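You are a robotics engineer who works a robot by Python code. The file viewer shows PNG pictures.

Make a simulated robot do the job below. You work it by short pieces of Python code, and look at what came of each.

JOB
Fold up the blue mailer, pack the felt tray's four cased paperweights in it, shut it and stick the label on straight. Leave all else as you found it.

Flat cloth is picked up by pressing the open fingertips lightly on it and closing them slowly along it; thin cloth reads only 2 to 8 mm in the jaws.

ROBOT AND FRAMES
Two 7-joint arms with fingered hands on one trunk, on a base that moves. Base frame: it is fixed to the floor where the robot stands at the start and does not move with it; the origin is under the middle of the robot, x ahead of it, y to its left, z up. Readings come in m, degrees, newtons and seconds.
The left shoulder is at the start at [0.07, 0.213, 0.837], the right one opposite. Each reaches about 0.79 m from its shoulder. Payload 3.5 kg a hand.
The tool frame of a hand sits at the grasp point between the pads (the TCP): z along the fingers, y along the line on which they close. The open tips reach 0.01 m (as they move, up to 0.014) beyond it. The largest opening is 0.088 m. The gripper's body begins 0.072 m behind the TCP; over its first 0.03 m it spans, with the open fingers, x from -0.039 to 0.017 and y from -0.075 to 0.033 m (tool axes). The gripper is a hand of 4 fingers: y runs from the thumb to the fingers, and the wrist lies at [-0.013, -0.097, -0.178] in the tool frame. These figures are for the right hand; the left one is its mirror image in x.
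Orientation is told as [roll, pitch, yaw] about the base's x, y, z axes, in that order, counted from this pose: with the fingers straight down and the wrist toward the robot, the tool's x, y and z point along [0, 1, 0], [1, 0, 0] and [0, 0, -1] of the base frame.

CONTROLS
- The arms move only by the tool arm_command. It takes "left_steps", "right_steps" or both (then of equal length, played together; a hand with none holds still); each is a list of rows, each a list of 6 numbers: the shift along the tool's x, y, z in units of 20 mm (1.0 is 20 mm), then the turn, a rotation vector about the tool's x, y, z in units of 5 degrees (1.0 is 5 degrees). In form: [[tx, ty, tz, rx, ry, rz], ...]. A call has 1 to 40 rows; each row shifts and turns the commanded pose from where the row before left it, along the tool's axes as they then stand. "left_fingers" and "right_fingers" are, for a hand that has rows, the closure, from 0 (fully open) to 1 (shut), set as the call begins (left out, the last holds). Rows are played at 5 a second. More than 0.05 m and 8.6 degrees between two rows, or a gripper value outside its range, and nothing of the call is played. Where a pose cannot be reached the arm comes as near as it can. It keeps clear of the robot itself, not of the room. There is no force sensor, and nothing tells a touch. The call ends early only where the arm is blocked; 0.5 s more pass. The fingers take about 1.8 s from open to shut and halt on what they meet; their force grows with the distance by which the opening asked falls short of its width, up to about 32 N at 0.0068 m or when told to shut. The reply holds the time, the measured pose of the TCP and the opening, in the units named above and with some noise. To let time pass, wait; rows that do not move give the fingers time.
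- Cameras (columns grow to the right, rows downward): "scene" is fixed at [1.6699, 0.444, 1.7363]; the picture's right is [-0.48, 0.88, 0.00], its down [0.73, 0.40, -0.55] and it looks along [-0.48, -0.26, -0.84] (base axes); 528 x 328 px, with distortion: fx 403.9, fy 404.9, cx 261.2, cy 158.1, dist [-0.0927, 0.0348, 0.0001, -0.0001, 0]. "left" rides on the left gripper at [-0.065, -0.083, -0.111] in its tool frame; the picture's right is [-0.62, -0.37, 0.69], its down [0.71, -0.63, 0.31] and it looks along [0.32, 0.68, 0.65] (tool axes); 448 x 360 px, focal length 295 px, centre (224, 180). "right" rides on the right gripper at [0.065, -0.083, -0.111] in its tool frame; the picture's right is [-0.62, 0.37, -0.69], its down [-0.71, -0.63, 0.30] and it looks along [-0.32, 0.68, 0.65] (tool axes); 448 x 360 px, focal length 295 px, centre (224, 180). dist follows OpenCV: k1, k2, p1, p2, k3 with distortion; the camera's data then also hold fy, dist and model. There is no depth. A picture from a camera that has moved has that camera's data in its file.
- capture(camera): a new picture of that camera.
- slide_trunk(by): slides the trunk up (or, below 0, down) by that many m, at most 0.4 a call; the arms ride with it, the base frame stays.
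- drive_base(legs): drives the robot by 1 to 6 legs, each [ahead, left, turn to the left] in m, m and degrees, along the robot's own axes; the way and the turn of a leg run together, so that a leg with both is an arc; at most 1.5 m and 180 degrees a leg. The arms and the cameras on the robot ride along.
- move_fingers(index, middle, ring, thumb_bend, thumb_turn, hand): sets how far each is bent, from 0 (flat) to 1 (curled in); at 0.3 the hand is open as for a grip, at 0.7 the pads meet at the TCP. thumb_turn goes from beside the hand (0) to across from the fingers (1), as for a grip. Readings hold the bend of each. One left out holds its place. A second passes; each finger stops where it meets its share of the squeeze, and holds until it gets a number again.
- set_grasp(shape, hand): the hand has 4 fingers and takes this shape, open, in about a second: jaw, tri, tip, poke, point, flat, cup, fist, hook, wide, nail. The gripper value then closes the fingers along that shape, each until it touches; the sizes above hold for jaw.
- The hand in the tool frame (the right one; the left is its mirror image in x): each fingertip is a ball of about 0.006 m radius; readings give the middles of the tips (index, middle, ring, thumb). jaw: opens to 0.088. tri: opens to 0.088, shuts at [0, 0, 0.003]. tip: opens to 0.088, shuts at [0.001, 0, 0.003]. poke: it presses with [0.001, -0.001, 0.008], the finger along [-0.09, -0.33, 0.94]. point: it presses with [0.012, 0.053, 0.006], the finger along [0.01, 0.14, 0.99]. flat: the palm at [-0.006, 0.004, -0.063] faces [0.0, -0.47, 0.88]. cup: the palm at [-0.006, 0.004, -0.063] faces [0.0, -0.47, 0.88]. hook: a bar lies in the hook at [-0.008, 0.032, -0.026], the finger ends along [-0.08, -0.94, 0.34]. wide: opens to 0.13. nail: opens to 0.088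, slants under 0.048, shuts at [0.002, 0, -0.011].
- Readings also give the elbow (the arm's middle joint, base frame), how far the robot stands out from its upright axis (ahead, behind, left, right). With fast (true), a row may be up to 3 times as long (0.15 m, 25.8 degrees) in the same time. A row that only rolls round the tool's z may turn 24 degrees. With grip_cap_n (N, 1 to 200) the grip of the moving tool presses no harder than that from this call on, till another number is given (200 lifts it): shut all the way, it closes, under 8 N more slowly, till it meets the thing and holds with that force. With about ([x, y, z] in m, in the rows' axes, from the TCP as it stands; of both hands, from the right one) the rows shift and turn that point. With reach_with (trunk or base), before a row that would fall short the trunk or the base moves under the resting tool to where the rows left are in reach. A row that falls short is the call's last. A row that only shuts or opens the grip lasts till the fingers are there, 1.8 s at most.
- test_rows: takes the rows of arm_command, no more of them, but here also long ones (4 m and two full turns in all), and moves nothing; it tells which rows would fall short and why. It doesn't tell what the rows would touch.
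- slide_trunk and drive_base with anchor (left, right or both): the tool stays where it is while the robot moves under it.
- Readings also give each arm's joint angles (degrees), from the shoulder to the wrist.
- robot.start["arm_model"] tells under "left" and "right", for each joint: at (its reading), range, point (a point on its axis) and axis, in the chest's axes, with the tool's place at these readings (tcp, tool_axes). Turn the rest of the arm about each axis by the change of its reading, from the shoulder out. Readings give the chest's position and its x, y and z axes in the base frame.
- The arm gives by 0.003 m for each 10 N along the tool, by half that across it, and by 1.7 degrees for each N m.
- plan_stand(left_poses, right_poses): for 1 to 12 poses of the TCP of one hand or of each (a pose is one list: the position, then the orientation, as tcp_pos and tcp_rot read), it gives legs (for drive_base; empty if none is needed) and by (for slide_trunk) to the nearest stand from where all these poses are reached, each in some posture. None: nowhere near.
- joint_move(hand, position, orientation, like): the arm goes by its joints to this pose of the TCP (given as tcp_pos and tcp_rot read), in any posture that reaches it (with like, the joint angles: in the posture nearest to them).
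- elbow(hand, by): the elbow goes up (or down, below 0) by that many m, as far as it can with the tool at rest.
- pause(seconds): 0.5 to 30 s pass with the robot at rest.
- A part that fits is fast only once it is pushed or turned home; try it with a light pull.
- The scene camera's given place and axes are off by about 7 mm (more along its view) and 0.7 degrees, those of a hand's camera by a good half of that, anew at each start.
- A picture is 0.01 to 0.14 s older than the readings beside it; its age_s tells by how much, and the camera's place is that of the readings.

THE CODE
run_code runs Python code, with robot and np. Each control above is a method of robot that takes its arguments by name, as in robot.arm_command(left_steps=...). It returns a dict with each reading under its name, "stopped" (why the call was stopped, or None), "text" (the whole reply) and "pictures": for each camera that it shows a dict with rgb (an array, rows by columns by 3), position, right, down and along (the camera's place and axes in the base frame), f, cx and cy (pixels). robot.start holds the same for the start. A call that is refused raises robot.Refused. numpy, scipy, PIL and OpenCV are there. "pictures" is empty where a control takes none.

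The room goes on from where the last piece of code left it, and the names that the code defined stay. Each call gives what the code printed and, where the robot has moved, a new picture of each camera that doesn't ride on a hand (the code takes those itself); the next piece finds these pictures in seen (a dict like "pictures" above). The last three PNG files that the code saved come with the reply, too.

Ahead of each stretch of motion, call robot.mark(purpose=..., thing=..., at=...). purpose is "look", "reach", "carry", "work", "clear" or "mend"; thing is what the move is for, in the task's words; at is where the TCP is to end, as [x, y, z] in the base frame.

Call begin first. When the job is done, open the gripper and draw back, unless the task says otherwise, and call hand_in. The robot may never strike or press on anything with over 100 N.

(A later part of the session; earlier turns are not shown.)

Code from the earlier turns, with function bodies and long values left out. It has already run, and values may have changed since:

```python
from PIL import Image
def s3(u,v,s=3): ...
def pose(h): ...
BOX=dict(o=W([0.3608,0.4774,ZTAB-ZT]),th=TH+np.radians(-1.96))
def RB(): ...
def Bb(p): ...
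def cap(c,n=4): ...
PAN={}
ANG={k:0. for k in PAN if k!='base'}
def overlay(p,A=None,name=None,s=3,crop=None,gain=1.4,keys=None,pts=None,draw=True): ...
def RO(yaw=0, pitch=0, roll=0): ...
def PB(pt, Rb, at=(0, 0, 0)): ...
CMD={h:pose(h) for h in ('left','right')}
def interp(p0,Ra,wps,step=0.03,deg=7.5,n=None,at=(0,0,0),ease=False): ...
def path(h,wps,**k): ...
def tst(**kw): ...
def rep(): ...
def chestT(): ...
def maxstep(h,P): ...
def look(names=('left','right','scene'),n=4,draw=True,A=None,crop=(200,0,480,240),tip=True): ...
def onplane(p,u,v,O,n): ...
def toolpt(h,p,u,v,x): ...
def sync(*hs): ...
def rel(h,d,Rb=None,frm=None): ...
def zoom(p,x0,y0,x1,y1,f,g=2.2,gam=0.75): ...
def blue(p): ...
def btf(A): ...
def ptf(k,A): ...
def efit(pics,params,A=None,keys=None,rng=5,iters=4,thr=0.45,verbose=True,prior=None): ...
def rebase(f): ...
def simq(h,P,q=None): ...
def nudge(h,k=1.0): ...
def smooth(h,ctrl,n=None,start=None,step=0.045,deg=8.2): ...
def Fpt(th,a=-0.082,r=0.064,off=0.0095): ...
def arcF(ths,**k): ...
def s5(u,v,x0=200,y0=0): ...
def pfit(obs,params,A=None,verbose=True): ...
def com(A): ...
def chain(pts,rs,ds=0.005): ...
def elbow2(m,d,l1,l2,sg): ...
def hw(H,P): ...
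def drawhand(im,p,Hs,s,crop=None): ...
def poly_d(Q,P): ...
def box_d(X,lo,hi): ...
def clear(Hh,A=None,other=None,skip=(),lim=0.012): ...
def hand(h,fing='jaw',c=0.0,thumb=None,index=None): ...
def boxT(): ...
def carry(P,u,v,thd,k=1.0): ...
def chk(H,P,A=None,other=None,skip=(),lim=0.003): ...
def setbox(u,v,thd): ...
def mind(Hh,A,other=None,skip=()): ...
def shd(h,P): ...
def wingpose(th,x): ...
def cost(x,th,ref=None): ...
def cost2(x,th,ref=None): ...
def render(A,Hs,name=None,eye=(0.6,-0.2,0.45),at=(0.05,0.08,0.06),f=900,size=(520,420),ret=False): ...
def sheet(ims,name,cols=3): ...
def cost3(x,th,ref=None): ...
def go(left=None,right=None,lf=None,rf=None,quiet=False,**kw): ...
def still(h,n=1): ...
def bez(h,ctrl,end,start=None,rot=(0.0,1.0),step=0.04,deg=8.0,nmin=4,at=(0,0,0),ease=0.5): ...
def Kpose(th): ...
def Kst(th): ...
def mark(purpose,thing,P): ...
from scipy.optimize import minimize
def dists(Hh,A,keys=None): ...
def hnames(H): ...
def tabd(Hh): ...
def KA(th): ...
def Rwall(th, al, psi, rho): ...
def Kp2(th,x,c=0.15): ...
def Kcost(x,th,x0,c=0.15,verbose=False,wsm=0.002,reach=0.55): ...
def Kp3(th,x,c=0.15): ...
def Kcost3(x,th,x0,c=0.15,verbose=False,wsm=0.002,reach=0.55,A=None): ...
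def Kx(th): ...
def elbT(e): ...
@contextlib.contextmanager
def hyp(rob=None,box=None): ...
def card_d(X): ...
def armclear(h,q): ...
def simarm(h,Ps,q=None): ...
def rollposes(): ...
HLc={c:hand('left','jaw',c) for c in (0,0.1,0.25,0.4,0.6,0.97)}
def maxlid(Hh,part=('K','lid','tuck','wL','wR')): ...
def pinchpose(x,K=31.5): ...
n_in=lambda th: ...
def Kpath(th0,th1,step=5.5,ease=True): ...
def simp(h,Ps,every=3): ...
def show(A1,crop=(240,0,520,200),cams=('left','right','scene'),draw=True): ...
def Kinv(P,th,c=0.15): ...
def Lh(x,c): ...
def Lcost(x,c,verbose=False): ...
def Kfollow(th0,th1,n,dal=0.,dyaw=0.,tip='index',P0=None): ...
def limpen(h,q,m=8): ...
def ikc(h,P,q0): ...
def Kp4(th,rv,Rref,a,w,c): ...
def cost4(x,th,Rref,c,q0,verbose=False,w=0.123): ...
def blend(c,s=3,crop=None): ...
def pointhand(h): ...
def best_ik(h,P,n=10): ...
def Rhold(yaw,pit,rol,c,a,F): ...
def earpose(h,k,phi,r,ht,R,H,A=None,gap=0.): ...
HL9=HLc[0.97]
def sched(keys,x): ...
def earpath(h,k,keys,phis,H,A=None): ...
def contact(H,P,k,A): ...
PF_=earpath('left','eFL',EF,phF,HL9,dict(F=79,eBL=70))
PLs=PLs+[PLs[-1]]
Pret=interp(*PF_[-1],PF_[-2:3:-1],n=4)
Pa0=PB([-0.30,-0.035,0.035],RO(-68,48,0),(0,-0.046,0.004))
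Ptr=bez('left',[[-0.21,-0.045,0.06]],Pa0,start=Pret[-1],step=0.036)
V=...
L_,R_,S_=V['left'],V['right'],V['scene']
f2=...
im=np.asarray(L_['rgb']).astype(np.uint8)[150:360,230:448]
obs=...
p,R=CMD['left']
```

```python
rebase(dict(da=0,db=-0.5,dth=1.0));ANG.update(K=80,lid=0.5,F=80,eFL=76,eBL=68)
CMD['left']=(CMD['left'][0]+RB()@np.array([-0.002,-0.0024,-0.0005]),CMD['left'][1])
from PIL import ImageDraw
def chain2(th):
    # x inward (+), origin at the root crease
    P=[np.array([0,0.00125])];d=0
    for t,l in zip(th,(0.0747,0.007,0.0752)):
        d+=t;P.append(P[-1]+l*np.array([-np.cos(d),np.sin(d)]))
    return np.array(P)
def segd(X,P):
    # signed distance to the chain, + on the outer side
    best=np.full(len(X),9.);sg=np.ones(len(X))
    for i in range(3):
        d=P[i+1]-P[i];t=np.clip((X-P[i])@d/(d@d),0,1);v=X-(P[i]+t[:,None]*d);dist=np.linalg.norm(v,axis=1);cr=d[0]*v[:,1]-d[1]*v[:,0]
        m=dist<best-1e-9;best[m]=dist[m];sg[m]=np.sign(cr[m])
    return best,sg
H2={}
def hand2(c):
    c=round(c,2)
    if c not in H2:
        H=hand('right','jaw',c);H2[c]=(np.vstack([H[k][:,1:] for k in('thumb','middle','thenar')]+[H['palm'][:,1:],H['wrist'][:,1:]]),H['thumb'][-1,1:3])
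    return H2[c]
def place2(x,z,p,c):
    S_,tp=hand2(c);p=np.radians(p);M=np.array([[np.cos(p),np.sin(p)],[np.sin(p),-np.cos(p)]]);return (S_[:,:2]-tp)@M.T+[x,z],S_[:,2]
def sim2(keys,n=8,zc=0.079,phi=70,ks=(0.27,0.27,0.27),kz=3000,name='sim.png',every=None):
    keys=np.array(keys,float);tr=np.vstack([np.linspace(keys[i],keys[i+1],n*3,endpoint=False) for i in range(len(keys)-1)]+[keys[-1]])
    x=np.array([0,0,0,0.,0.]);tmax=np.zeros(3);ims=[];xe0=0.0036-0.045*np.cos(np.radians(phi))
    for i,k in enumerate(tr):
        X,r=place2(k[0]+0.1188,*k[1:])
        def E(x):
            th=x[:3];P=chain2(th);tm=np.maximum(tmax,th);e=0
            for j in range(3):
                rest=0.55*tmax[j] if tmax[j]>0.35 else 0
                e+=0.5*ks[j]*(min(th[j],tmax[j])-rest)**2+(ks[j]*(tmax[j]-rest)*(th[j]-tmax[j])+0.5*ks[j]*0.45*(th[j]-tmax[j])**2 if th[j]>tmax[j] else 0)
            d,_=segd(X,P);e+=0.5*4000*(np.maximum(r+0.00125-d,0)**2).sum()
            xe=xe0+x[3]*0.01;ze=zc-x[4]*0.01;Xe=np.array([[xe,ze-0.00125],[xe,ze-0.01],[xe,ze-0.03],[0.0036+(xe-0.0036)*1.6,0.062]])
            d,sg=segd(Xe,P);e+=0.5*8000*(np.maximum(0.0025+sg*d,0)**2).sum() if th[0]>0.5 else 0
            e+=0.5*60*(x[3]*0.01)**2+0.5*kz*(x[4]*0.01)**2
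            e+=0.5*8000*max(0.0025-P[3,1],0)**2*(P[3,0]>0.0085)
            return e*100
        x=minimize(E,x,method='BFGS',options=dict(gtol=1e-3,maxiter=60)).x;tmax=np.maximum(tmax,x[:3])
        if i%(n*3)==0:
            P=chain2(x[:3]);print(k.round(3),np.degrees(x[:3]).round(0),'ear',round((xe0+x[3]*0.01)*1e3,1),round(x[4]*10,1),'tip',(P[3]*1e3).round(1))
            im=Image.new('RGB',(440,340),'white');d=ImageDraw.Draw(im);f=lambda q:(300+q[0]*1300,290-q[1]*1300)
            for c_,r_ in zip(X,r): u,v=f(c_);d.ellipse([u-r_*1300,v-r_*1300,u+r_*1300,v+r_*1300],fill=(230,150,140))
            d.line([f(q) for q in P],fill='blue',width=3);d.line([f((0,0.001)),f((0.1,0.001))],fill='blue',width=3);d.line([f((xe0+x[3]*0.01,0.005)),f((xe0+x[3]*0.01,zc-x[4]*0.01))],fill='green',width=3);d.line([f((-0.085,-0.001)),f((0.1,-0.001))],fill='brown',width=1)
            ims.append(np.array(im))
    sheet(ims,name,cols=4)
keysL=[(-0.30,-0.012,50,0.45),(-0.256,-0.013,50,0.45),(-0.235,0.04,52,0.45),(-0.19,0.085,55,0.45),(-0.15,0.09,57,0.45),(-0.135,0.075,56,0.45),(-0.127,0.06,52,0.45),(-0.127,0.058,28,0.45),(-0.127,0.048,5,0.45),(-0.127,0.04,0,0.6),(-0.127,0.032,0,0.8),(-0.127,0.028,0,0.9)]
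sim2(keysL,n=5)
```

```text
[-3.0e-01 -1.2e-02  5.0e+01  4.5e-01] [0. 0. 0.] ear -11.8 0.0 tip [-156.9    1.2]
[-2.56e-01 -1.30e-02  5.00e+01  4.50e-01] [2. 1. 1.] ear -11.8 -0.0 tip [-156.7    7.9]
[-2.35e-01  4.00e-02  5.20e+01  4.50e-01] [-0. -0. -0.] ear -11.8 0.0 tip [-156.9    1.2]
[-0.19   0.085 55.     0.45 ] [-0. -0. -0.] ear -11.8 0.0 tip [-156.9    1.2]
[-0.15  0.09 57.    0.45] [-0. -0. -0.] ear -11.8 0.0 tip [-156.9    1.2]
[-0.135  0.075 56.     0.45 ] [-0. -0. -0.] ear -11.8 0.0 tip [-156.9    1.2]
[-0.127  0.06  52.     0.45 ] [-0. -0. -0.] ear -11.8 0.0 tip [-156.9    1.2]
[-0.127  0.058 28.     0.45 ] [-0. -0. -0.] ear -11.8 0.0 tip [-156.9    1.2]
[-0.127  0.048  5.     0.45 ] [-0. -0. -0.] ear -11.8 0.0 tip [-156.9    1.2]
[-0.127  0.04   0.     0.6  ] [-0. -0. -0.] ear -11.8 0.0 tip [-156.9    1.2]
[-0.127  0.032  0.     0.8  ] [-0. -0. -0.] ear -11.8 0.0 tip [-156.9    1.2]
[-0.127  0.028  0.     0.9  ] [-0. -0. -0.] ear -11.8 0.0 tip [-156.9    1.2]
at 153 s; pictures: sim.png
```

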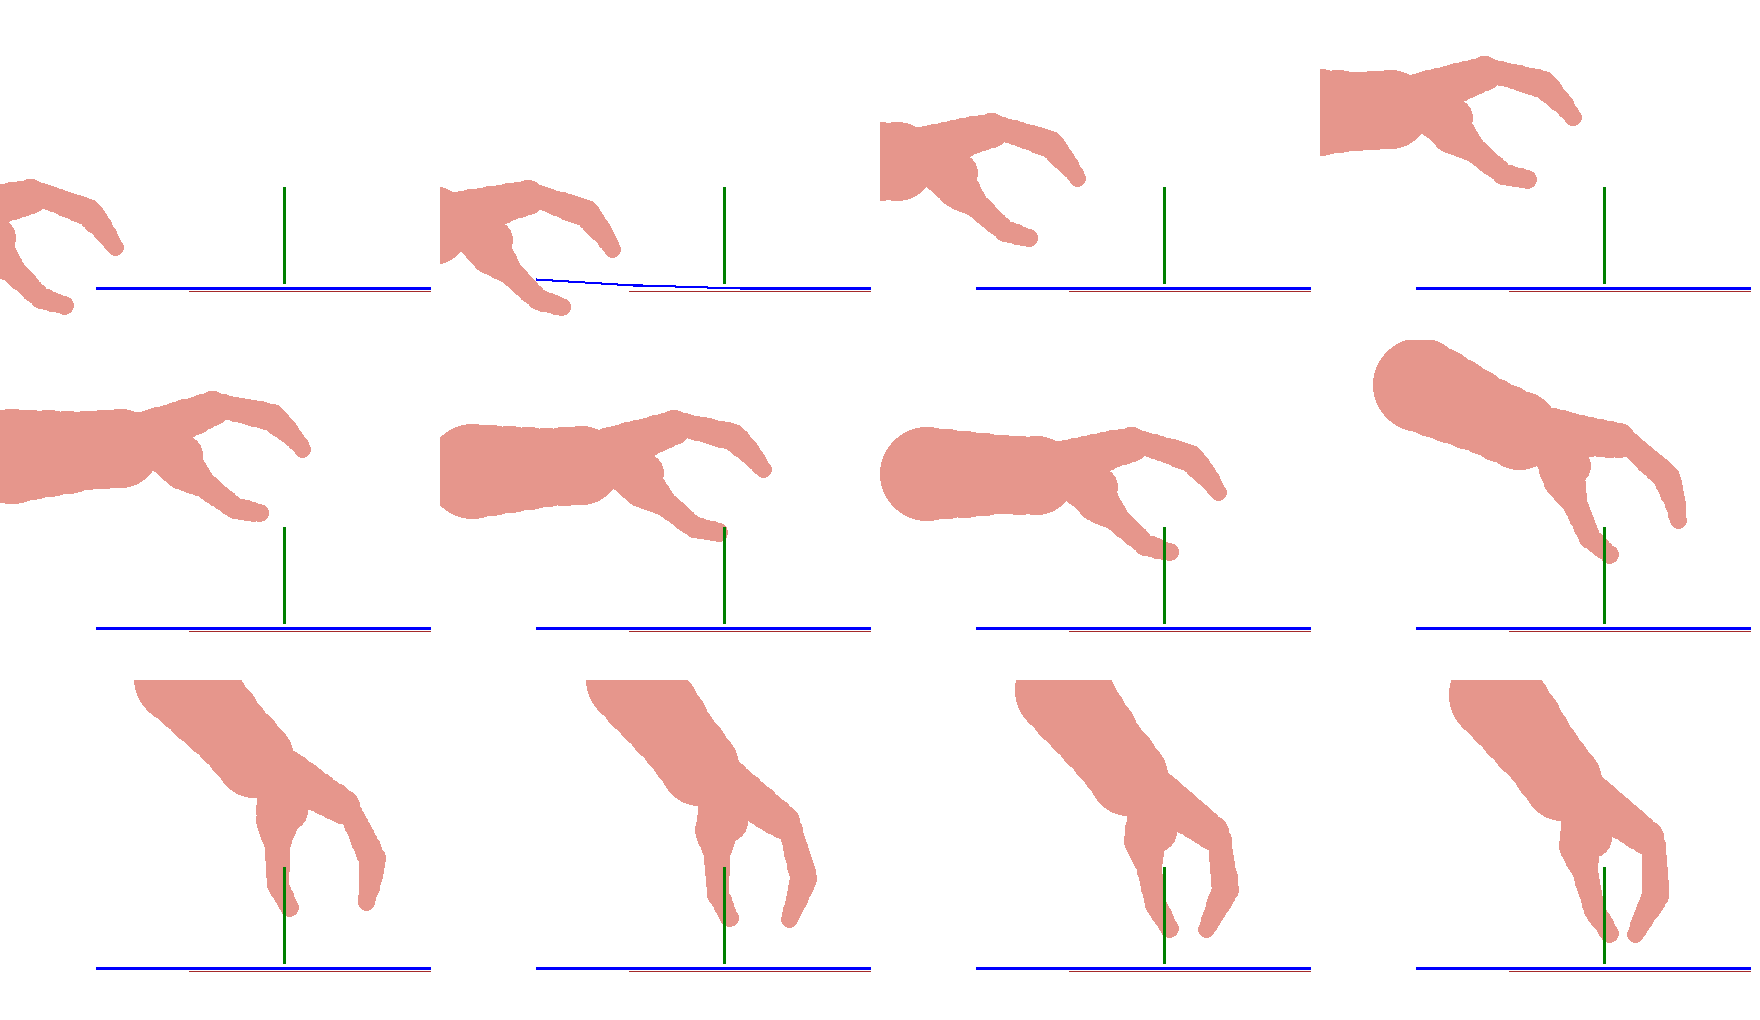

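```python
def sim2(keys,n=8,zc=0.079,phi=70,ks=(0.27,0.27,0.27),kz=3000,name='sim.png',x0=None,tmax0=None):
    keys=np.array(keys,float);tr=np.vstack([np.linspace(keys[i],keys[i+1],n*3,endpoint=False) for i in range(len(keys)-1)]+[keys[-1]])
    x=np.array([0,0,0,0.,0.]) if x0 is None else np.r_[np.radians(x0),0,0];tmax=np.radians(tmax0) if tmax0 is not None else x[:3].copy();ims=[];xe0=0.0036-0.045*np.cos(np.radians(phi))
    for i,k in enumerate(tr):
        X,r=place2(k[0]+0.1188,*k[1:])
        def E(x):
            th=x[:3];P=chain2(th);e=0
            for j in range(3):
                rest=0.55*tmax[j] if tmax[j]>0.35 else 0
                e+=0.5*ks[j]*(min(th[j],tmax[j])-rest)**2+(ks[j]*(tmax[j]-rest)*(th[j]-tmax[j])+0.5*ks[j]*0.45*(th[j]-tmax[j])**2 if th[j]>tmax[j] else 0)
            d,_=segd(X,P);e+=0.5*3000*(np.maximum(r+0.00125-d,0)**2).sum()
            xe=xe0+x[3]*0.04;ze=zc-x[4]*0.03;Xe=np.array([[xe,ze-0.00125],[xe,ze-0.01],[xe,ze-0.03],[0.0036+(xe-0.0036)*1.6,0.062]])
            d,sg=segd(Xe,P);e+=0.5*6000*(np.maximum(0.0025+sg*d,0)**2).sum() if th[0]>0.5 else 0
            e+=0.5*60*(x[3]*0.04)**2+0.5*kz*(x[4]*0.03)**2
            e+=0.5*8000*max(0.0025-P[3,1],0)**2*(P[3,0]>0.0085)
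            return e*10
        for it in range(8):
            x1=minimize(E,x,method='L-BFGS-B',bounds=[(v-0.03,v+0.03) for v in x],options=dict(maxiter=12)).x;dd=np.abs(x1-x).max();x=x1
            if dd<0.02: break
        tmax=np.maximum(tmax,x[:3])
        if i%(n*3)==0:
            P=chain2(x[:3]);print(k.round(3).tolist(),np.degrees(x[:3]).round(0),'ear',round((xe0+x[3]*0.04)*1e3,1),round(x[4]*30,1),'tip',(P[3]*1e3).round(1))
            im=Image.new('RGB',(440,340),'white');d=ImageDraw.Draw(im);f=lambda q:(300+q[0]*1300,290-q[1]*1300)
            for c_,r_ in zip(X,r): u,v=f(c_);d.ellipse([u-r_*1300,v-r_*1300,u+r_*1300,v+r_*1300],fill=(230,150,140))
            d.line([f(q) for q in P],fill='blue',width=3);d.line([f((0,0.001)),f((0.1,0.001))],fill='blue',width=3);d.line([f((xe0+x[3]*0.04,0.005)),f((xe0+x[3]*0.04,zc-x[4]*0.03))],fill='green',width=3);d.line([f((-0.085,-0.001)),f((0.1,-0.001))],fill='brown',width=1)
            ims.append(np.array(im))
    sheet(ims,name,cols=4)
sim2(keysL,n=6)
```

```text
[-0.3, -0.012, 50.0, 0.45] [0. 0. 0.] ear -11.8 0.0 tip [-156.9    1.2]
[-0.256, -0.013, 50.0, 0.45] [2. 1. 1.] ear -11.8 -0.0 tip [-156.7    7.8]
[-0.235, 0.04, 52.0, 0.45] [17.  8.  7.] ear -11.8 -0.0 tip [-141.8   65.2]
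[-0.19, 0.085, 55.0, 0.45] [50.  7.  6.] ear -11.8 -0.0 tip [-86.2 131.2]
[-0.15, 0.09, 57.0, 0.45] [73.  6.  4.] ear -8.3 0.0 tip [-31.1 154.4]
[-0.135, 0.075, 56.0, 0.45] [ 90. -14. -16.] ear 2.7 -0.0 tip [-39.9 147.7]
[-0.127, 0.06, 52.0, 0.45] [109. -29. -33.] ear 26.3 0.1 tip [-27.2 133.9]
[-0.127, 0.058, 28.0, 0.45] [110. -29. -33.] ear 26.9 0.2 tip [-26.4 133.9]
[-0.127, 0.048, 5.0, 0.45] [128. -37. -37.] ear 46.1 -0.9 tip [  1.1 127.7]
[-0.127, 0.04, 0.0, 0.6] [123. -25. -49.] ear 43.5 0.2 tip [ -8.2 126.8]
[-0.127, 0.032, 0.0, 0.8] [110. -24. -46.] ear 26.7 0.1 tip [-33.3 126.8]
[-0.127, 0.028, 0.0, 0.9] [ 84. -48. -39.] ear -1.3 -0.0 tip [-88.8  75.4]
at 153 s; pictures: sim.png
```

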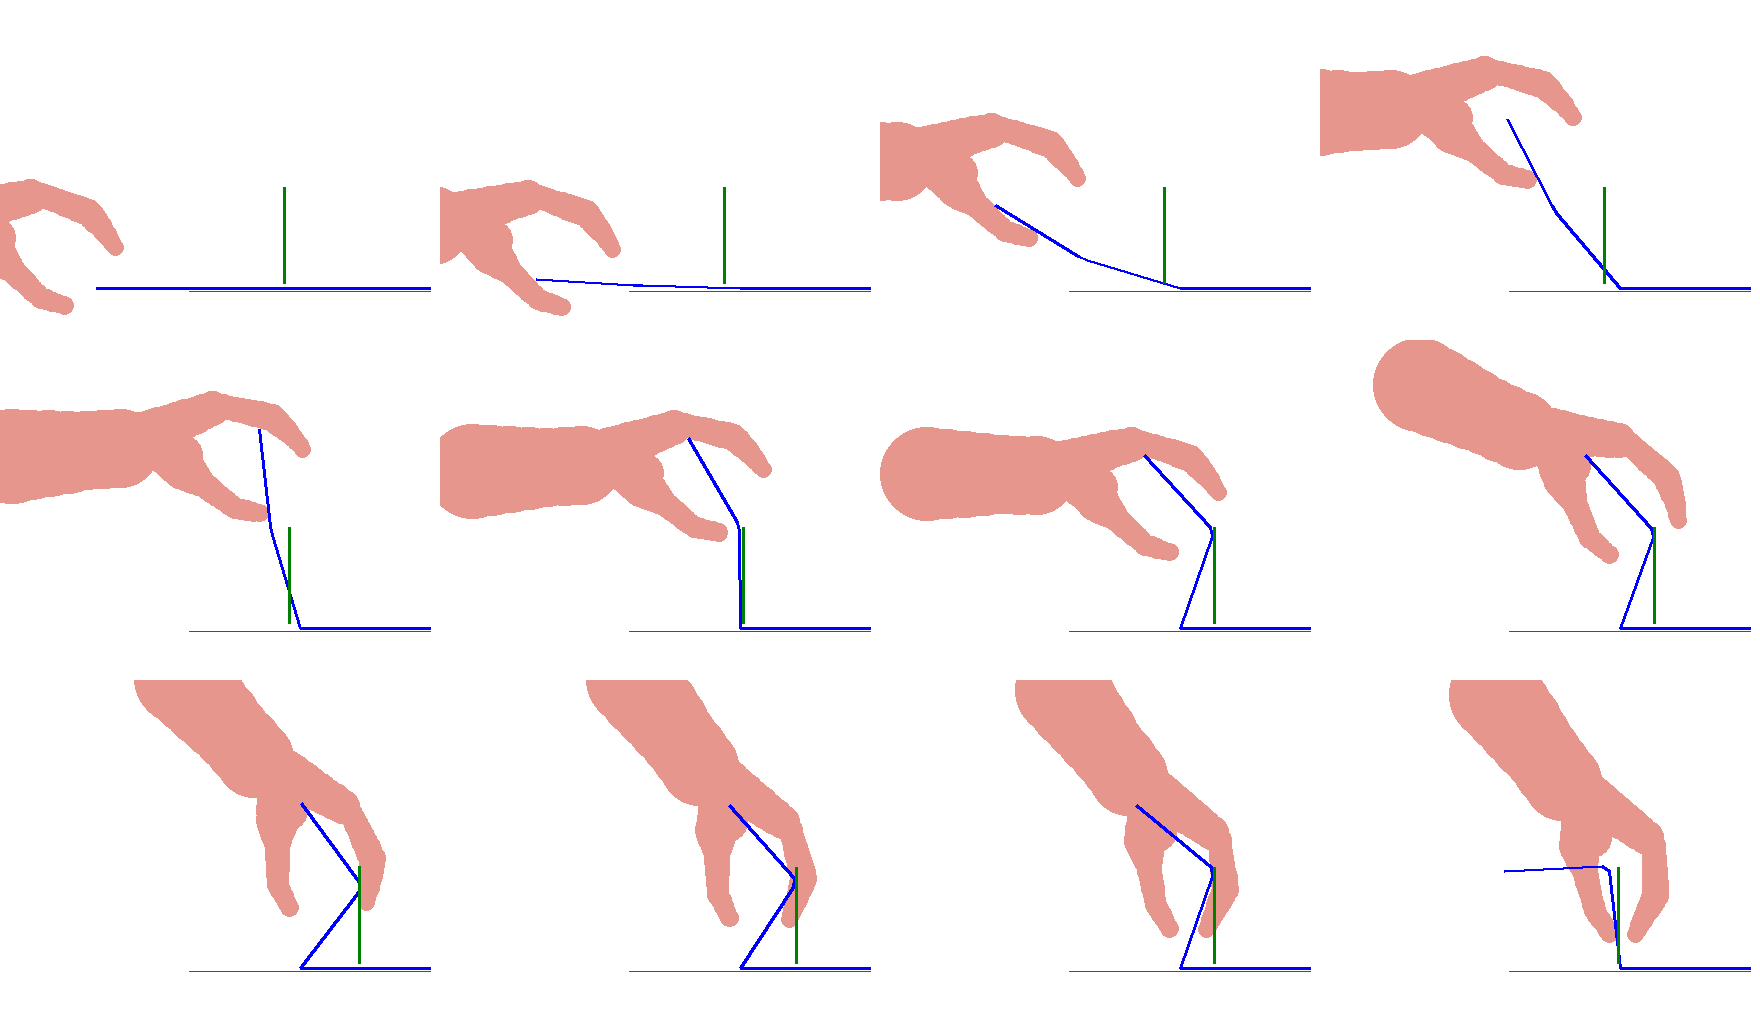

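```python
keysL=[(-0.256,-0.013,50,0.5),(-0.235,0.04,52,0.5),(-0.195,0.088,55,0.5),(-0.155,0.112,58,0.5),(-0.118,0.108,60,0.5),(-0.137,0.088,60,0.5),(-0.147,0.07,57,0.5),(-0.138,0.06,45,0.5),(-0.128,0.058,28,0.5),(-0.127,0.048,5,0.5),(-0.127,0.038,0,0.7),(-0.127,0.03,0,0.9)]
sim2(keysL,n=6)
```

```text
[-0.256, -0.013, 50.0, 0.5] [1. 1. 1.] ear -11.8 -0.0 tip [-156.8    6.5]
[-0.235, 0.04, 52.0, 0.5] [18.  7.  6.] ear -11.8 -0.0 tip [-142.6   64.5]
[-0.195, 0.088, 55.0, 0.5] [48.  8.  6.] ear -11.8 -0.0 tip [-89.2 129. ]
[-0.155, 0.112, 58.0, 0.5] [69. 11. 10.] ear -11.8 -0.0 tip [-28.7 152.9]
[-0.118, 0.108, 60.0, 0.5] [91.  8.  3.] ear 3.5 0.0 tip [ 17.8 156.4]
[-0.137, 0.088, 60.0, 0.5] [84. -5. -9.] ear -0.9 -0.0 tip [-35.3 152.8]
[-0.147, 0.07, 57.0, 0.5] [ 87. -17. -20.] ear 0.9 -0.0 tip [-54.6 140. ]
[-0.138, 0.06, 45.0, 0.5] [ 94. -28. -31.] ear 6.5 0.0 tip [-59.5 125.8]
[-0.128, 0.058, 28.0, 0.5] [109. -30. -33.] ear 25.5 0.1 tip [-29.4 132.9]
[-0.127, 0.048, 5.0, 0.5] [125. -34. -38.] ear 45.0 0.0 tip [ -2.7 129. ]
[-0.127, 0.038, 0.0, 0.7] [115. -27. -43.] ear 33.6 -0.0 tip [-22.1 128.9]
[-0.127, 0.03, 0.0, 0.9] [ 84. -44. -39.] ear -0.8 0.0 tip [-87.7  82.3]
at 153 s; pictures: sim.png
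```

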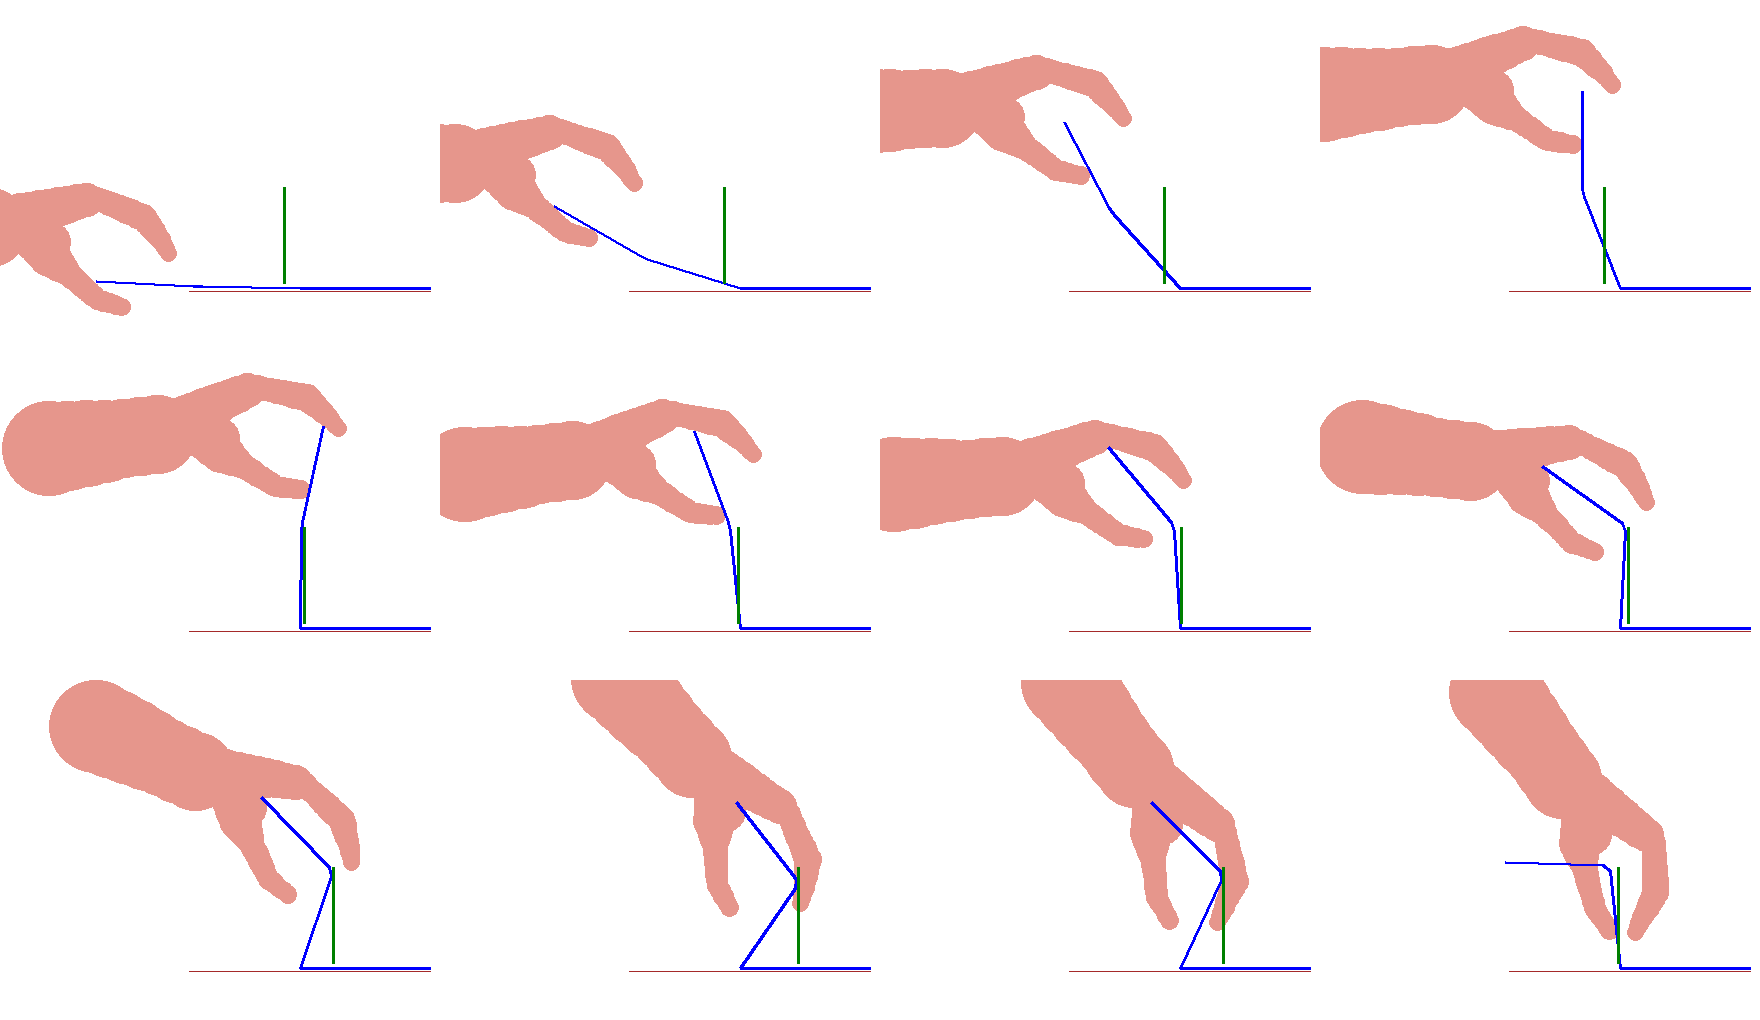

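```python
import inspect
print(ANG);print(BOX);rep()
V=look()
```

```text
{'F': 80, 'K': 80, 'lid': 0.5, 'tuck': 0.0, 'eBR': -23, 'eFR': -7, 'oR': 0.0, 'sR': 0.0, 'iR': 0.0, 'wR': 15, 'eBL': 68, 'eFL': 76, 'oL': 0.0, 'sL': 0.0, 'iL': 0.0, 'wL': 0.0}
{'o': array([0.71740821, 0.2483759 , 0.779     ]), 'th': np.float64(0.02480560827287006)}
left tcp [-0.2771 -0.0218  0.0695] err mm [-0.5 -0.1 -1.9] deg [ 0.3 -0.1  0.1] gap 0.076 bend [0.36, 0.36, 0.36, 0.35, 0.98] 
   tips [[-244.9, -15.8, 99.1], [-251.4, -2.5, 99.4], [-258.9, 9.8, 101.6], [-303.1, -30.8, 35.7]] q [49.4, 66.1, 59.8, 60.4, -79.7, -58.5, -74.5] elbow [-0.42 -0.24  0.3 ]
right tcp [ 0.0444 -0.075   0.0355] err mm [ 0.7 -0.7  3. ] deg [ 3.  -0.1  0.2] gap 0.0938 bend [0.2, 0.16, 0.2, 0.33, 1.0] 
   tips [[32.4, -18.2, 16.1], [48.8, -10.2, 10.5], [64.1, -14.4, 14.9], [62.1, -116.1, 51.2]] q [113.6, -11.5, 37.5, 113.6, 29.9, 12.9, 20.5] elbow [ 0.19 -0.1   0.5 ]
t 152.7 chest z 1.1825
at 153 s; pictures: left.png, right.png, scene.png
```

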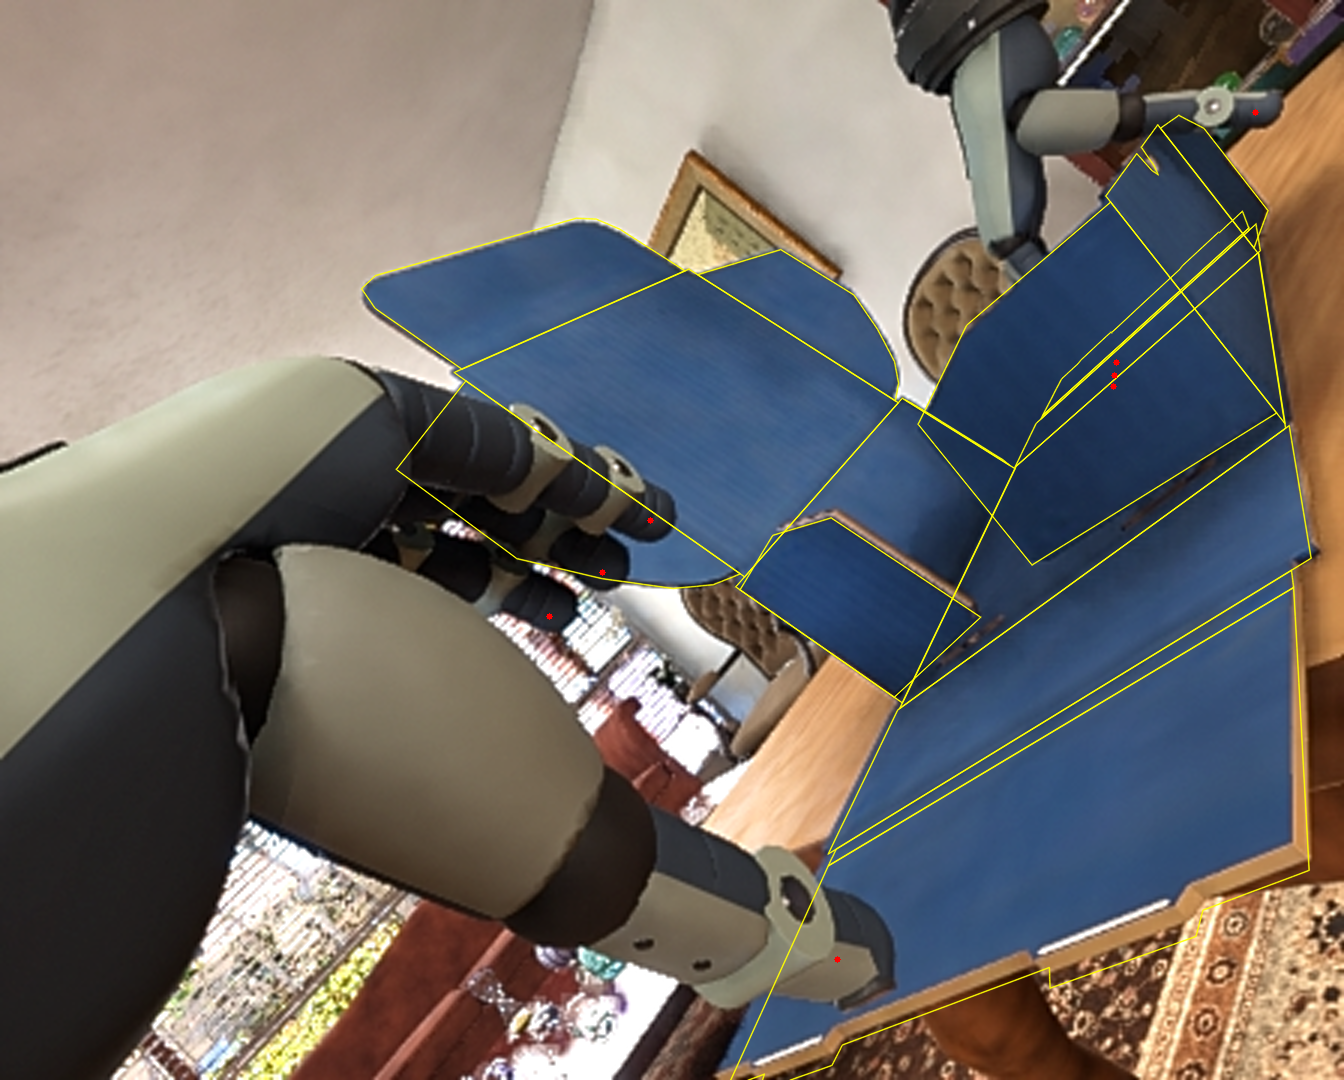

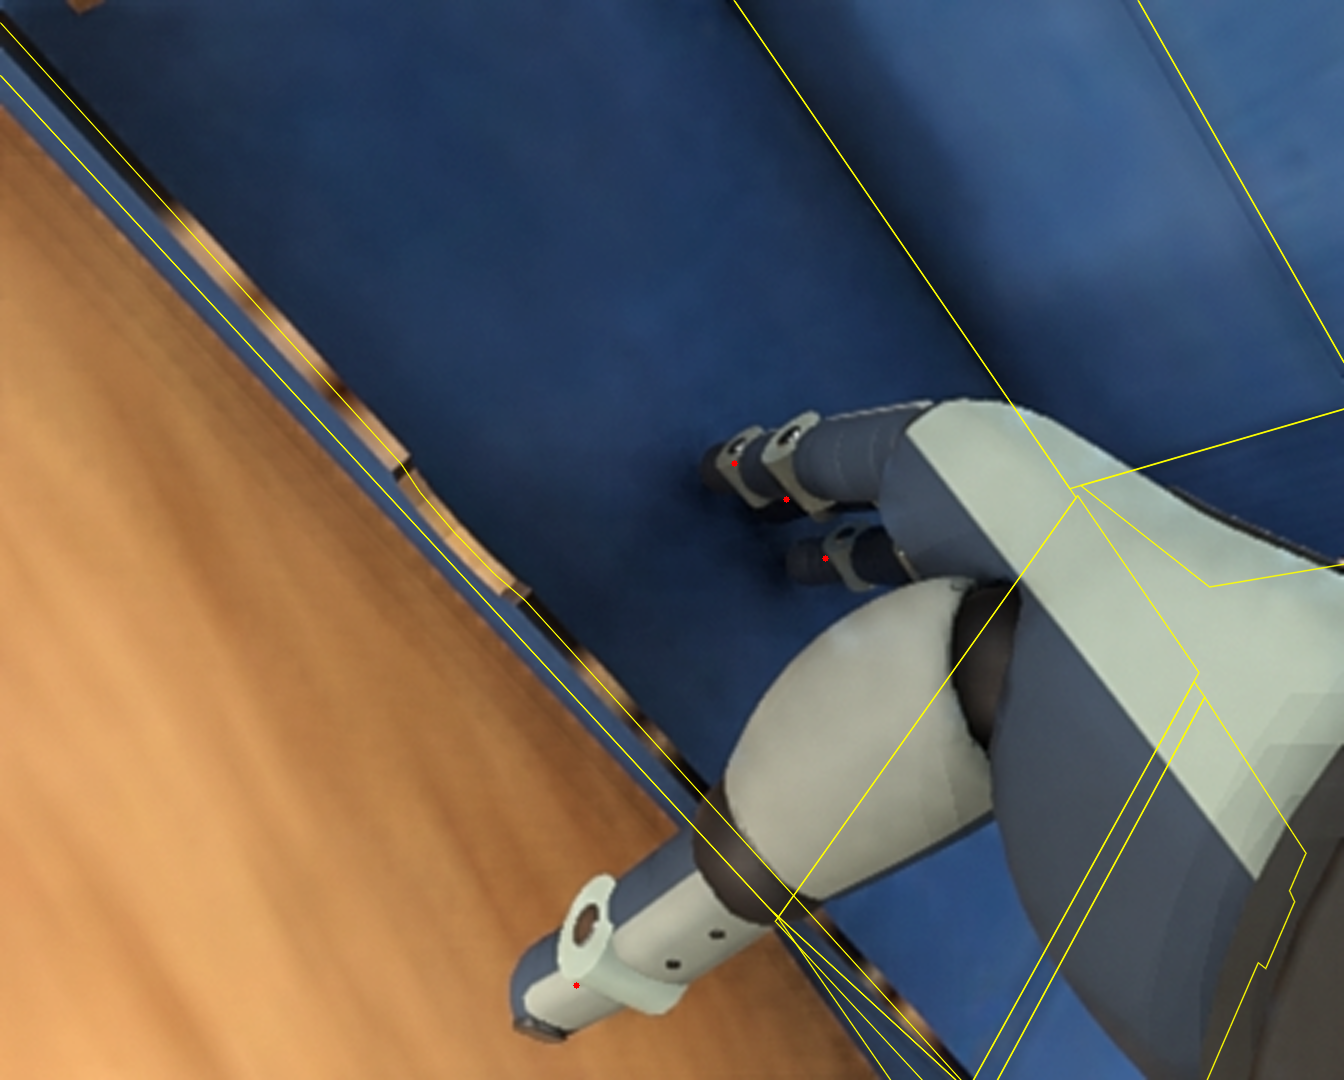

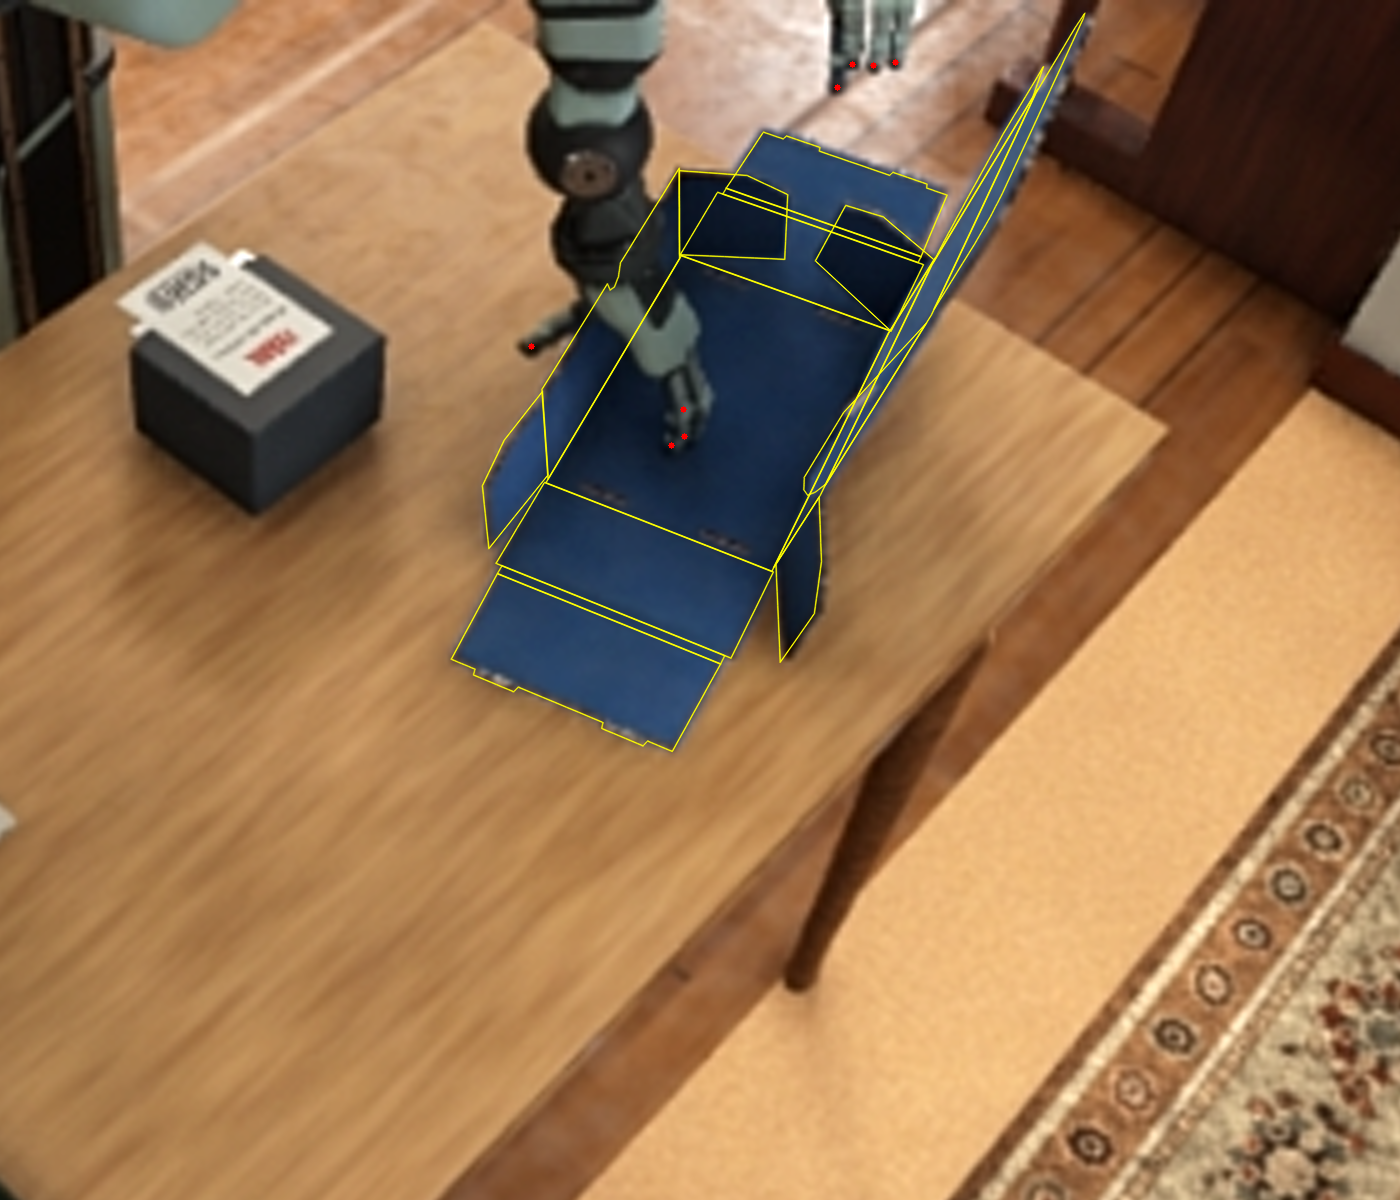

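```python
import time
for j in robot.start['arm_model']['left']['joints'] if isinstance(robot.start['arm_model']['left'],dict) and 'joints' in robot.start['arm_model']['left'] else []: print(j['range'])
print(PAN['oL'],PAN['iL'],PAN['eFL'],PAN['F'])
for c in (0.15,0.3,0.4,0.5,0.6,0.7):
    S_,tp=hand2(c);H=hand('right','jaw',c);print(c,tp.round(4),H['middle'][-1].round(4))
def K_(x,z,p,c): return (x-0.1188,z,p,c)
keys=[K_(-0.18,-0.012,50,0.45),K_(-0.136,-0.013,50,0.45),K_(-0.117,0.062,55,0.45),K_(-0.067,0.115,60,0.45),K_(0.0,0.135,62,0.45),K_(0.035,0.128,62,0.45),
      K_(0.0,0.094,55,0.45),K_(-0.008,0.075,40,0.45),K_(-0.008,0.065,15,0.45),K_(-0.008,0.055,0,0.45),K_(-0.008,0.035,0,0.45),K_(-0.008,0.035,0,0.9)]
t0=time.time();sim2(keys,n=6);print(time.time()-t0)
```

```text
('base', ((-0.1188, 0), (0, 1)), [(-0.1188, -0.077), (-0.1935, -0.077), (-0.1935, 0.077), (-0.1188, 0.077)]) ('sL', ((-0.2005, 0), (0, 1)), [(-0.2005, -0.073), (-0.2727, -0.0705), (-0.2727, -0.055), (-0.277, -0.054), (-0.277, -0.028), (-0.2727, -0.027), (-0.2727, 0.027), (-0.277, 0.028), (-0.277, 0.054), (-0.2727, 0.055), (-0.2727, 0.0705), (-0.2005, 0.073)]) ('F', ((-0.1152, 0), (0, 1)), [(-0.1152, -0.0795), (-0.187, -0.0795), (-0.187, -0.133), (-0.16, -0.147), (-0.1152, -0.149)]) ('base', ((0, -0.076), (-1, 0)), [(-0.1152, -0.076), (0.1152, -0.076), (0.1152, -0.151), (0.011, -0.151), (0.007, -0.143), (0, -0.14), (-0.007, -0.143), (-0.011, -0.151), (-0.1152, -0.151)])
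0.15 [-0.0438  0.0044] [-0.009   0.0431  0.0064  0.0062]
0.3 [-0.0366  0.0052] [-0.009   0.0363  0.0069  0.0062]
0.4 [-0.0318  0.0058] [-0.009   0.0317  0.0073  0.0062]
0.5 [-0.0275  0.0058] [-0.009   0.0273  0.0072  0.0062]
0.6 [-0.0232  0.0058] [-0.009   0.0228  0.0071  0.0062]
0.7 [-0.0189  0.0058] [-0.009   0.0184  0.007   0.0062]
[-0.299, -0.012, 50.0, 0.45] [0. 0. 0.] ear -11.8 0.0 tip [-156.9    1.2]
[-0.255, -0.013, 50.0, 0.45] [2. 1. 1.] ear -11.8 -0.0 tip [-156.7    9.1]
[-0.236, 0.062, 55.0, 0.45] [27.  5.  5.] ear -11.8 0.0 tip [-132.8   83.7]
[-0.186, 0.115, 60.0, 0.45] [54. 11. 10.] ear -11.8 0.0 tip [-65.8 140.9]
[-0.119, 0.135, 62.0, 0.45] [77. 19. 17.] ear -5.6 0.0 tip [ 14.8 149.8]
[-0.084, 0.128, 62.0, 0.45] [48. 35. 29.] ear -11.8 -0.0 tip [-24.1 133.4]
[-0.119, 0.094, 55.0, 0.45] [37. 24. 16.] ear -11.8 -0.0 tip [-78.4 126.3]
[-0.127, 0.075, 40.0, 0.45] [38. 24. 16.] ear -11.8 -0.0 tip [-76.2 127.5]
[-0.127, 0.065, 15.0, 0.45] [43. 27. 19.] ear -11.8 -0.0 tip [-57.6 134.4]
[-0.127, 0.055, 0.0, 0.45] [43. 27. 19.] ear -11.8 -0.0 tip [-57.6 134.4]
[-0.127, 0.035, 0.0, 0.45] [43. 27. 19.] ear -11.8 -0.0 tip [-57.6 134.4]
[-0.127, 0.035, 0.0, 0.9] [41. 26. 18.] ear -11.8 -0.0 tip [-67.2 131.2]
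7.941629409790039
at 153 s; pictures: sim.png
```

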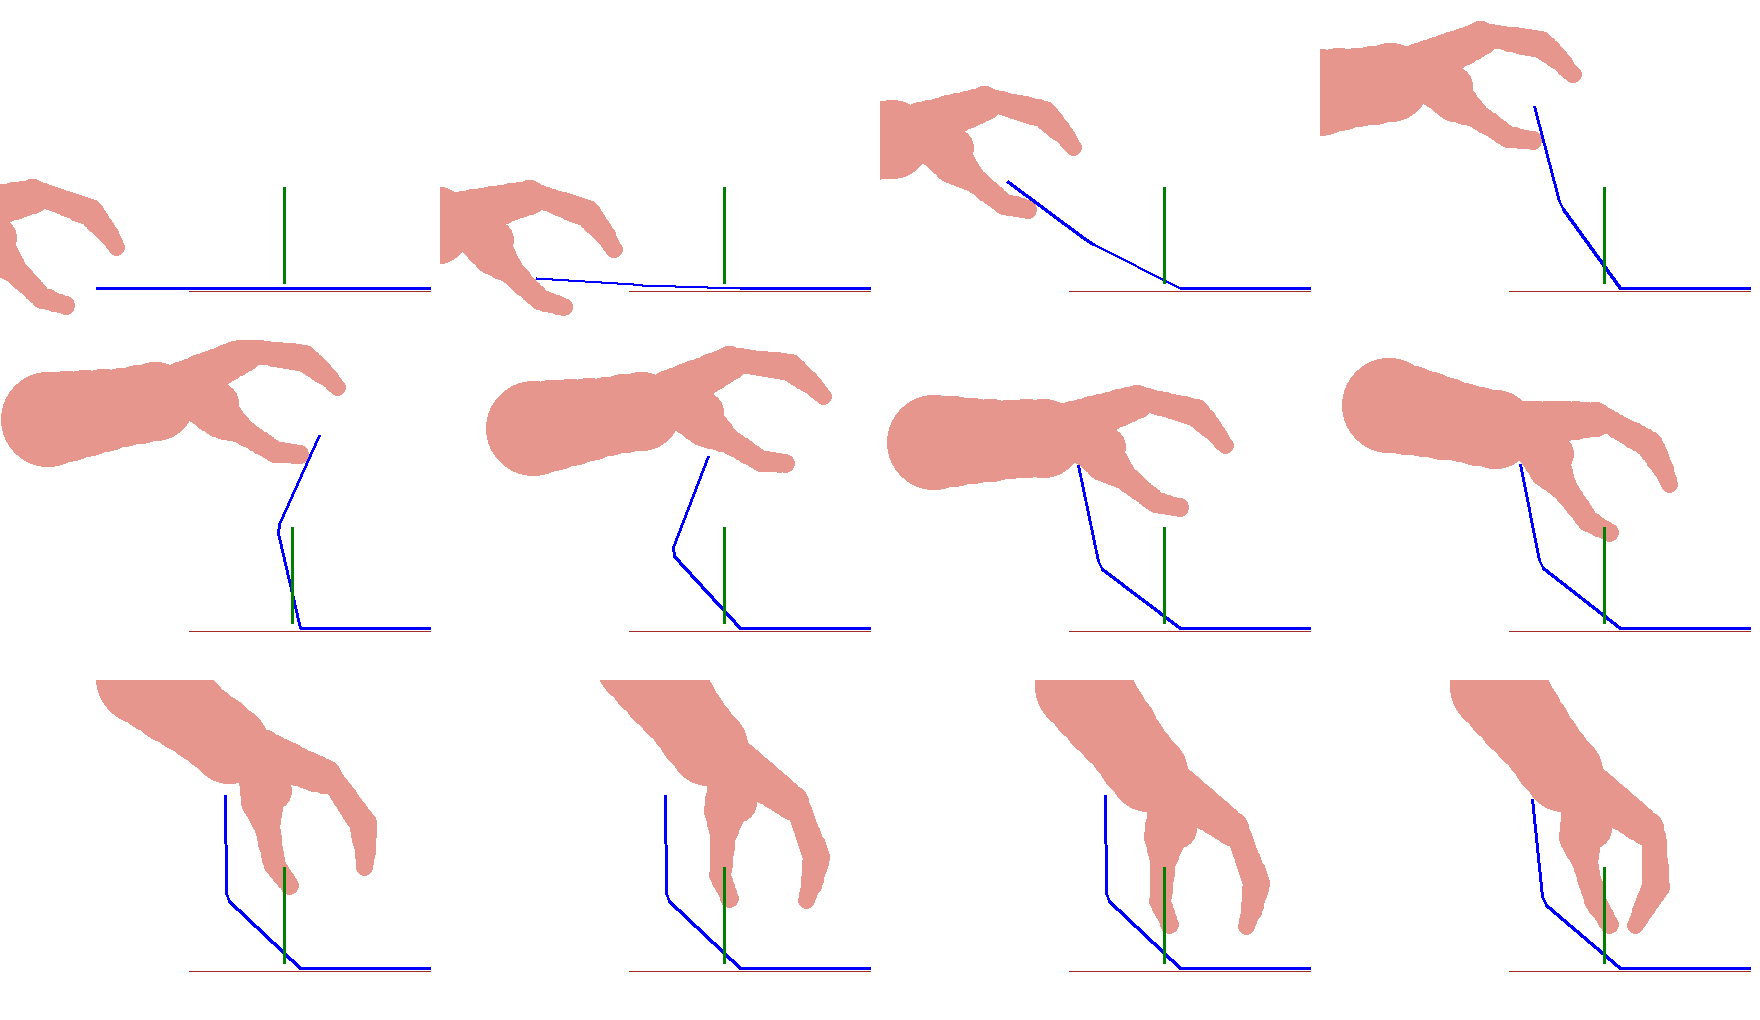

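```python
c=0.45
keys=[K_(-0.136,-0.013,50,c),K_(-0.117,0.062,55,c),K_(-0.067,0.112,62,c),K_(-0.022,0.122,68,c),K_(0.002,0.112,68,c),
      K_(-0.002,0.095,66,c),K_(-0.009,0.08,55,c),K_(-0.009,0.07,35,c),K_(-0.009,0.066,15,c),K_(-0.009,0.06,0,c),K_(-0.009,0.035,0,c),K_(-0.009,0.035,0,0.9)]
keys=[K_(-0.18,-0.012,50,c)]+keys
sim2(keys,n=6)
```

```text
[-0.299, -0.012, 50.0, 0.45] [0. 0. 0.] ear -11.8 0.0 tip [-156.9    1.2]
[-0.255, -0.013, 50.0, 0.45] [2. 1. 1.] ear -11.8 -0.0 tip [-156.7    9.1]
[-0.236, 0.062, 55.0, 0.45] [27.  5.  5.] ear -11.8 0.0 tip [-132.8   83.7]
[-0.186, 0.112, 62.0, 0.45] [54. 11. 10.] ear -11.8 0.0 tip [-66.8 140.5]
[-0.141, 0.122, 68.0, 0.45] [73. 15. 13.] ear -8.6 0.0 tip [ -8.5 153.6]
[-0.117, 0.112, 68.0, 0.45] [86. 16. 13.] ear 0.4 -0.0 tip [ 28.1 150.9]
[-0.121, 0.095, 66.0, 0.45] [89. 15. 11.] ear 2.3 -0.0 tip [ 32.5 150.8]
[-0.128, 0.08, 55.0, 0.45] [88. 28. 11.] ear 1.5 -0.0 tip [ 46.  142.1]
[-0.128, 0.07, 35.0, 0.45] [89. 48. 21.] ear 3.4 0.3 tip [ 73.3 108.9]
[-0.128, 0.066, 15.0, 0.45] [88. 51. 49.] ear 3.1 0.4 tip [77.5 68.5]
[-0.128, 0.06, 0.0, 0.45] [88. 61. 61.] ear 3.4 0.7 tip [68.5 41.7]
[-0.128, 0.035, 0.0, 0.45] [87. 70. 73.] ear 1.5 1.2 tip [51.6 22.1]
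[-0.128, 0.035, 0.0, 0.9] [85. 84. 94.] ear -1.0 1.8 tip [9.6 2.4]
at 153 s; pictures: sim.png
```

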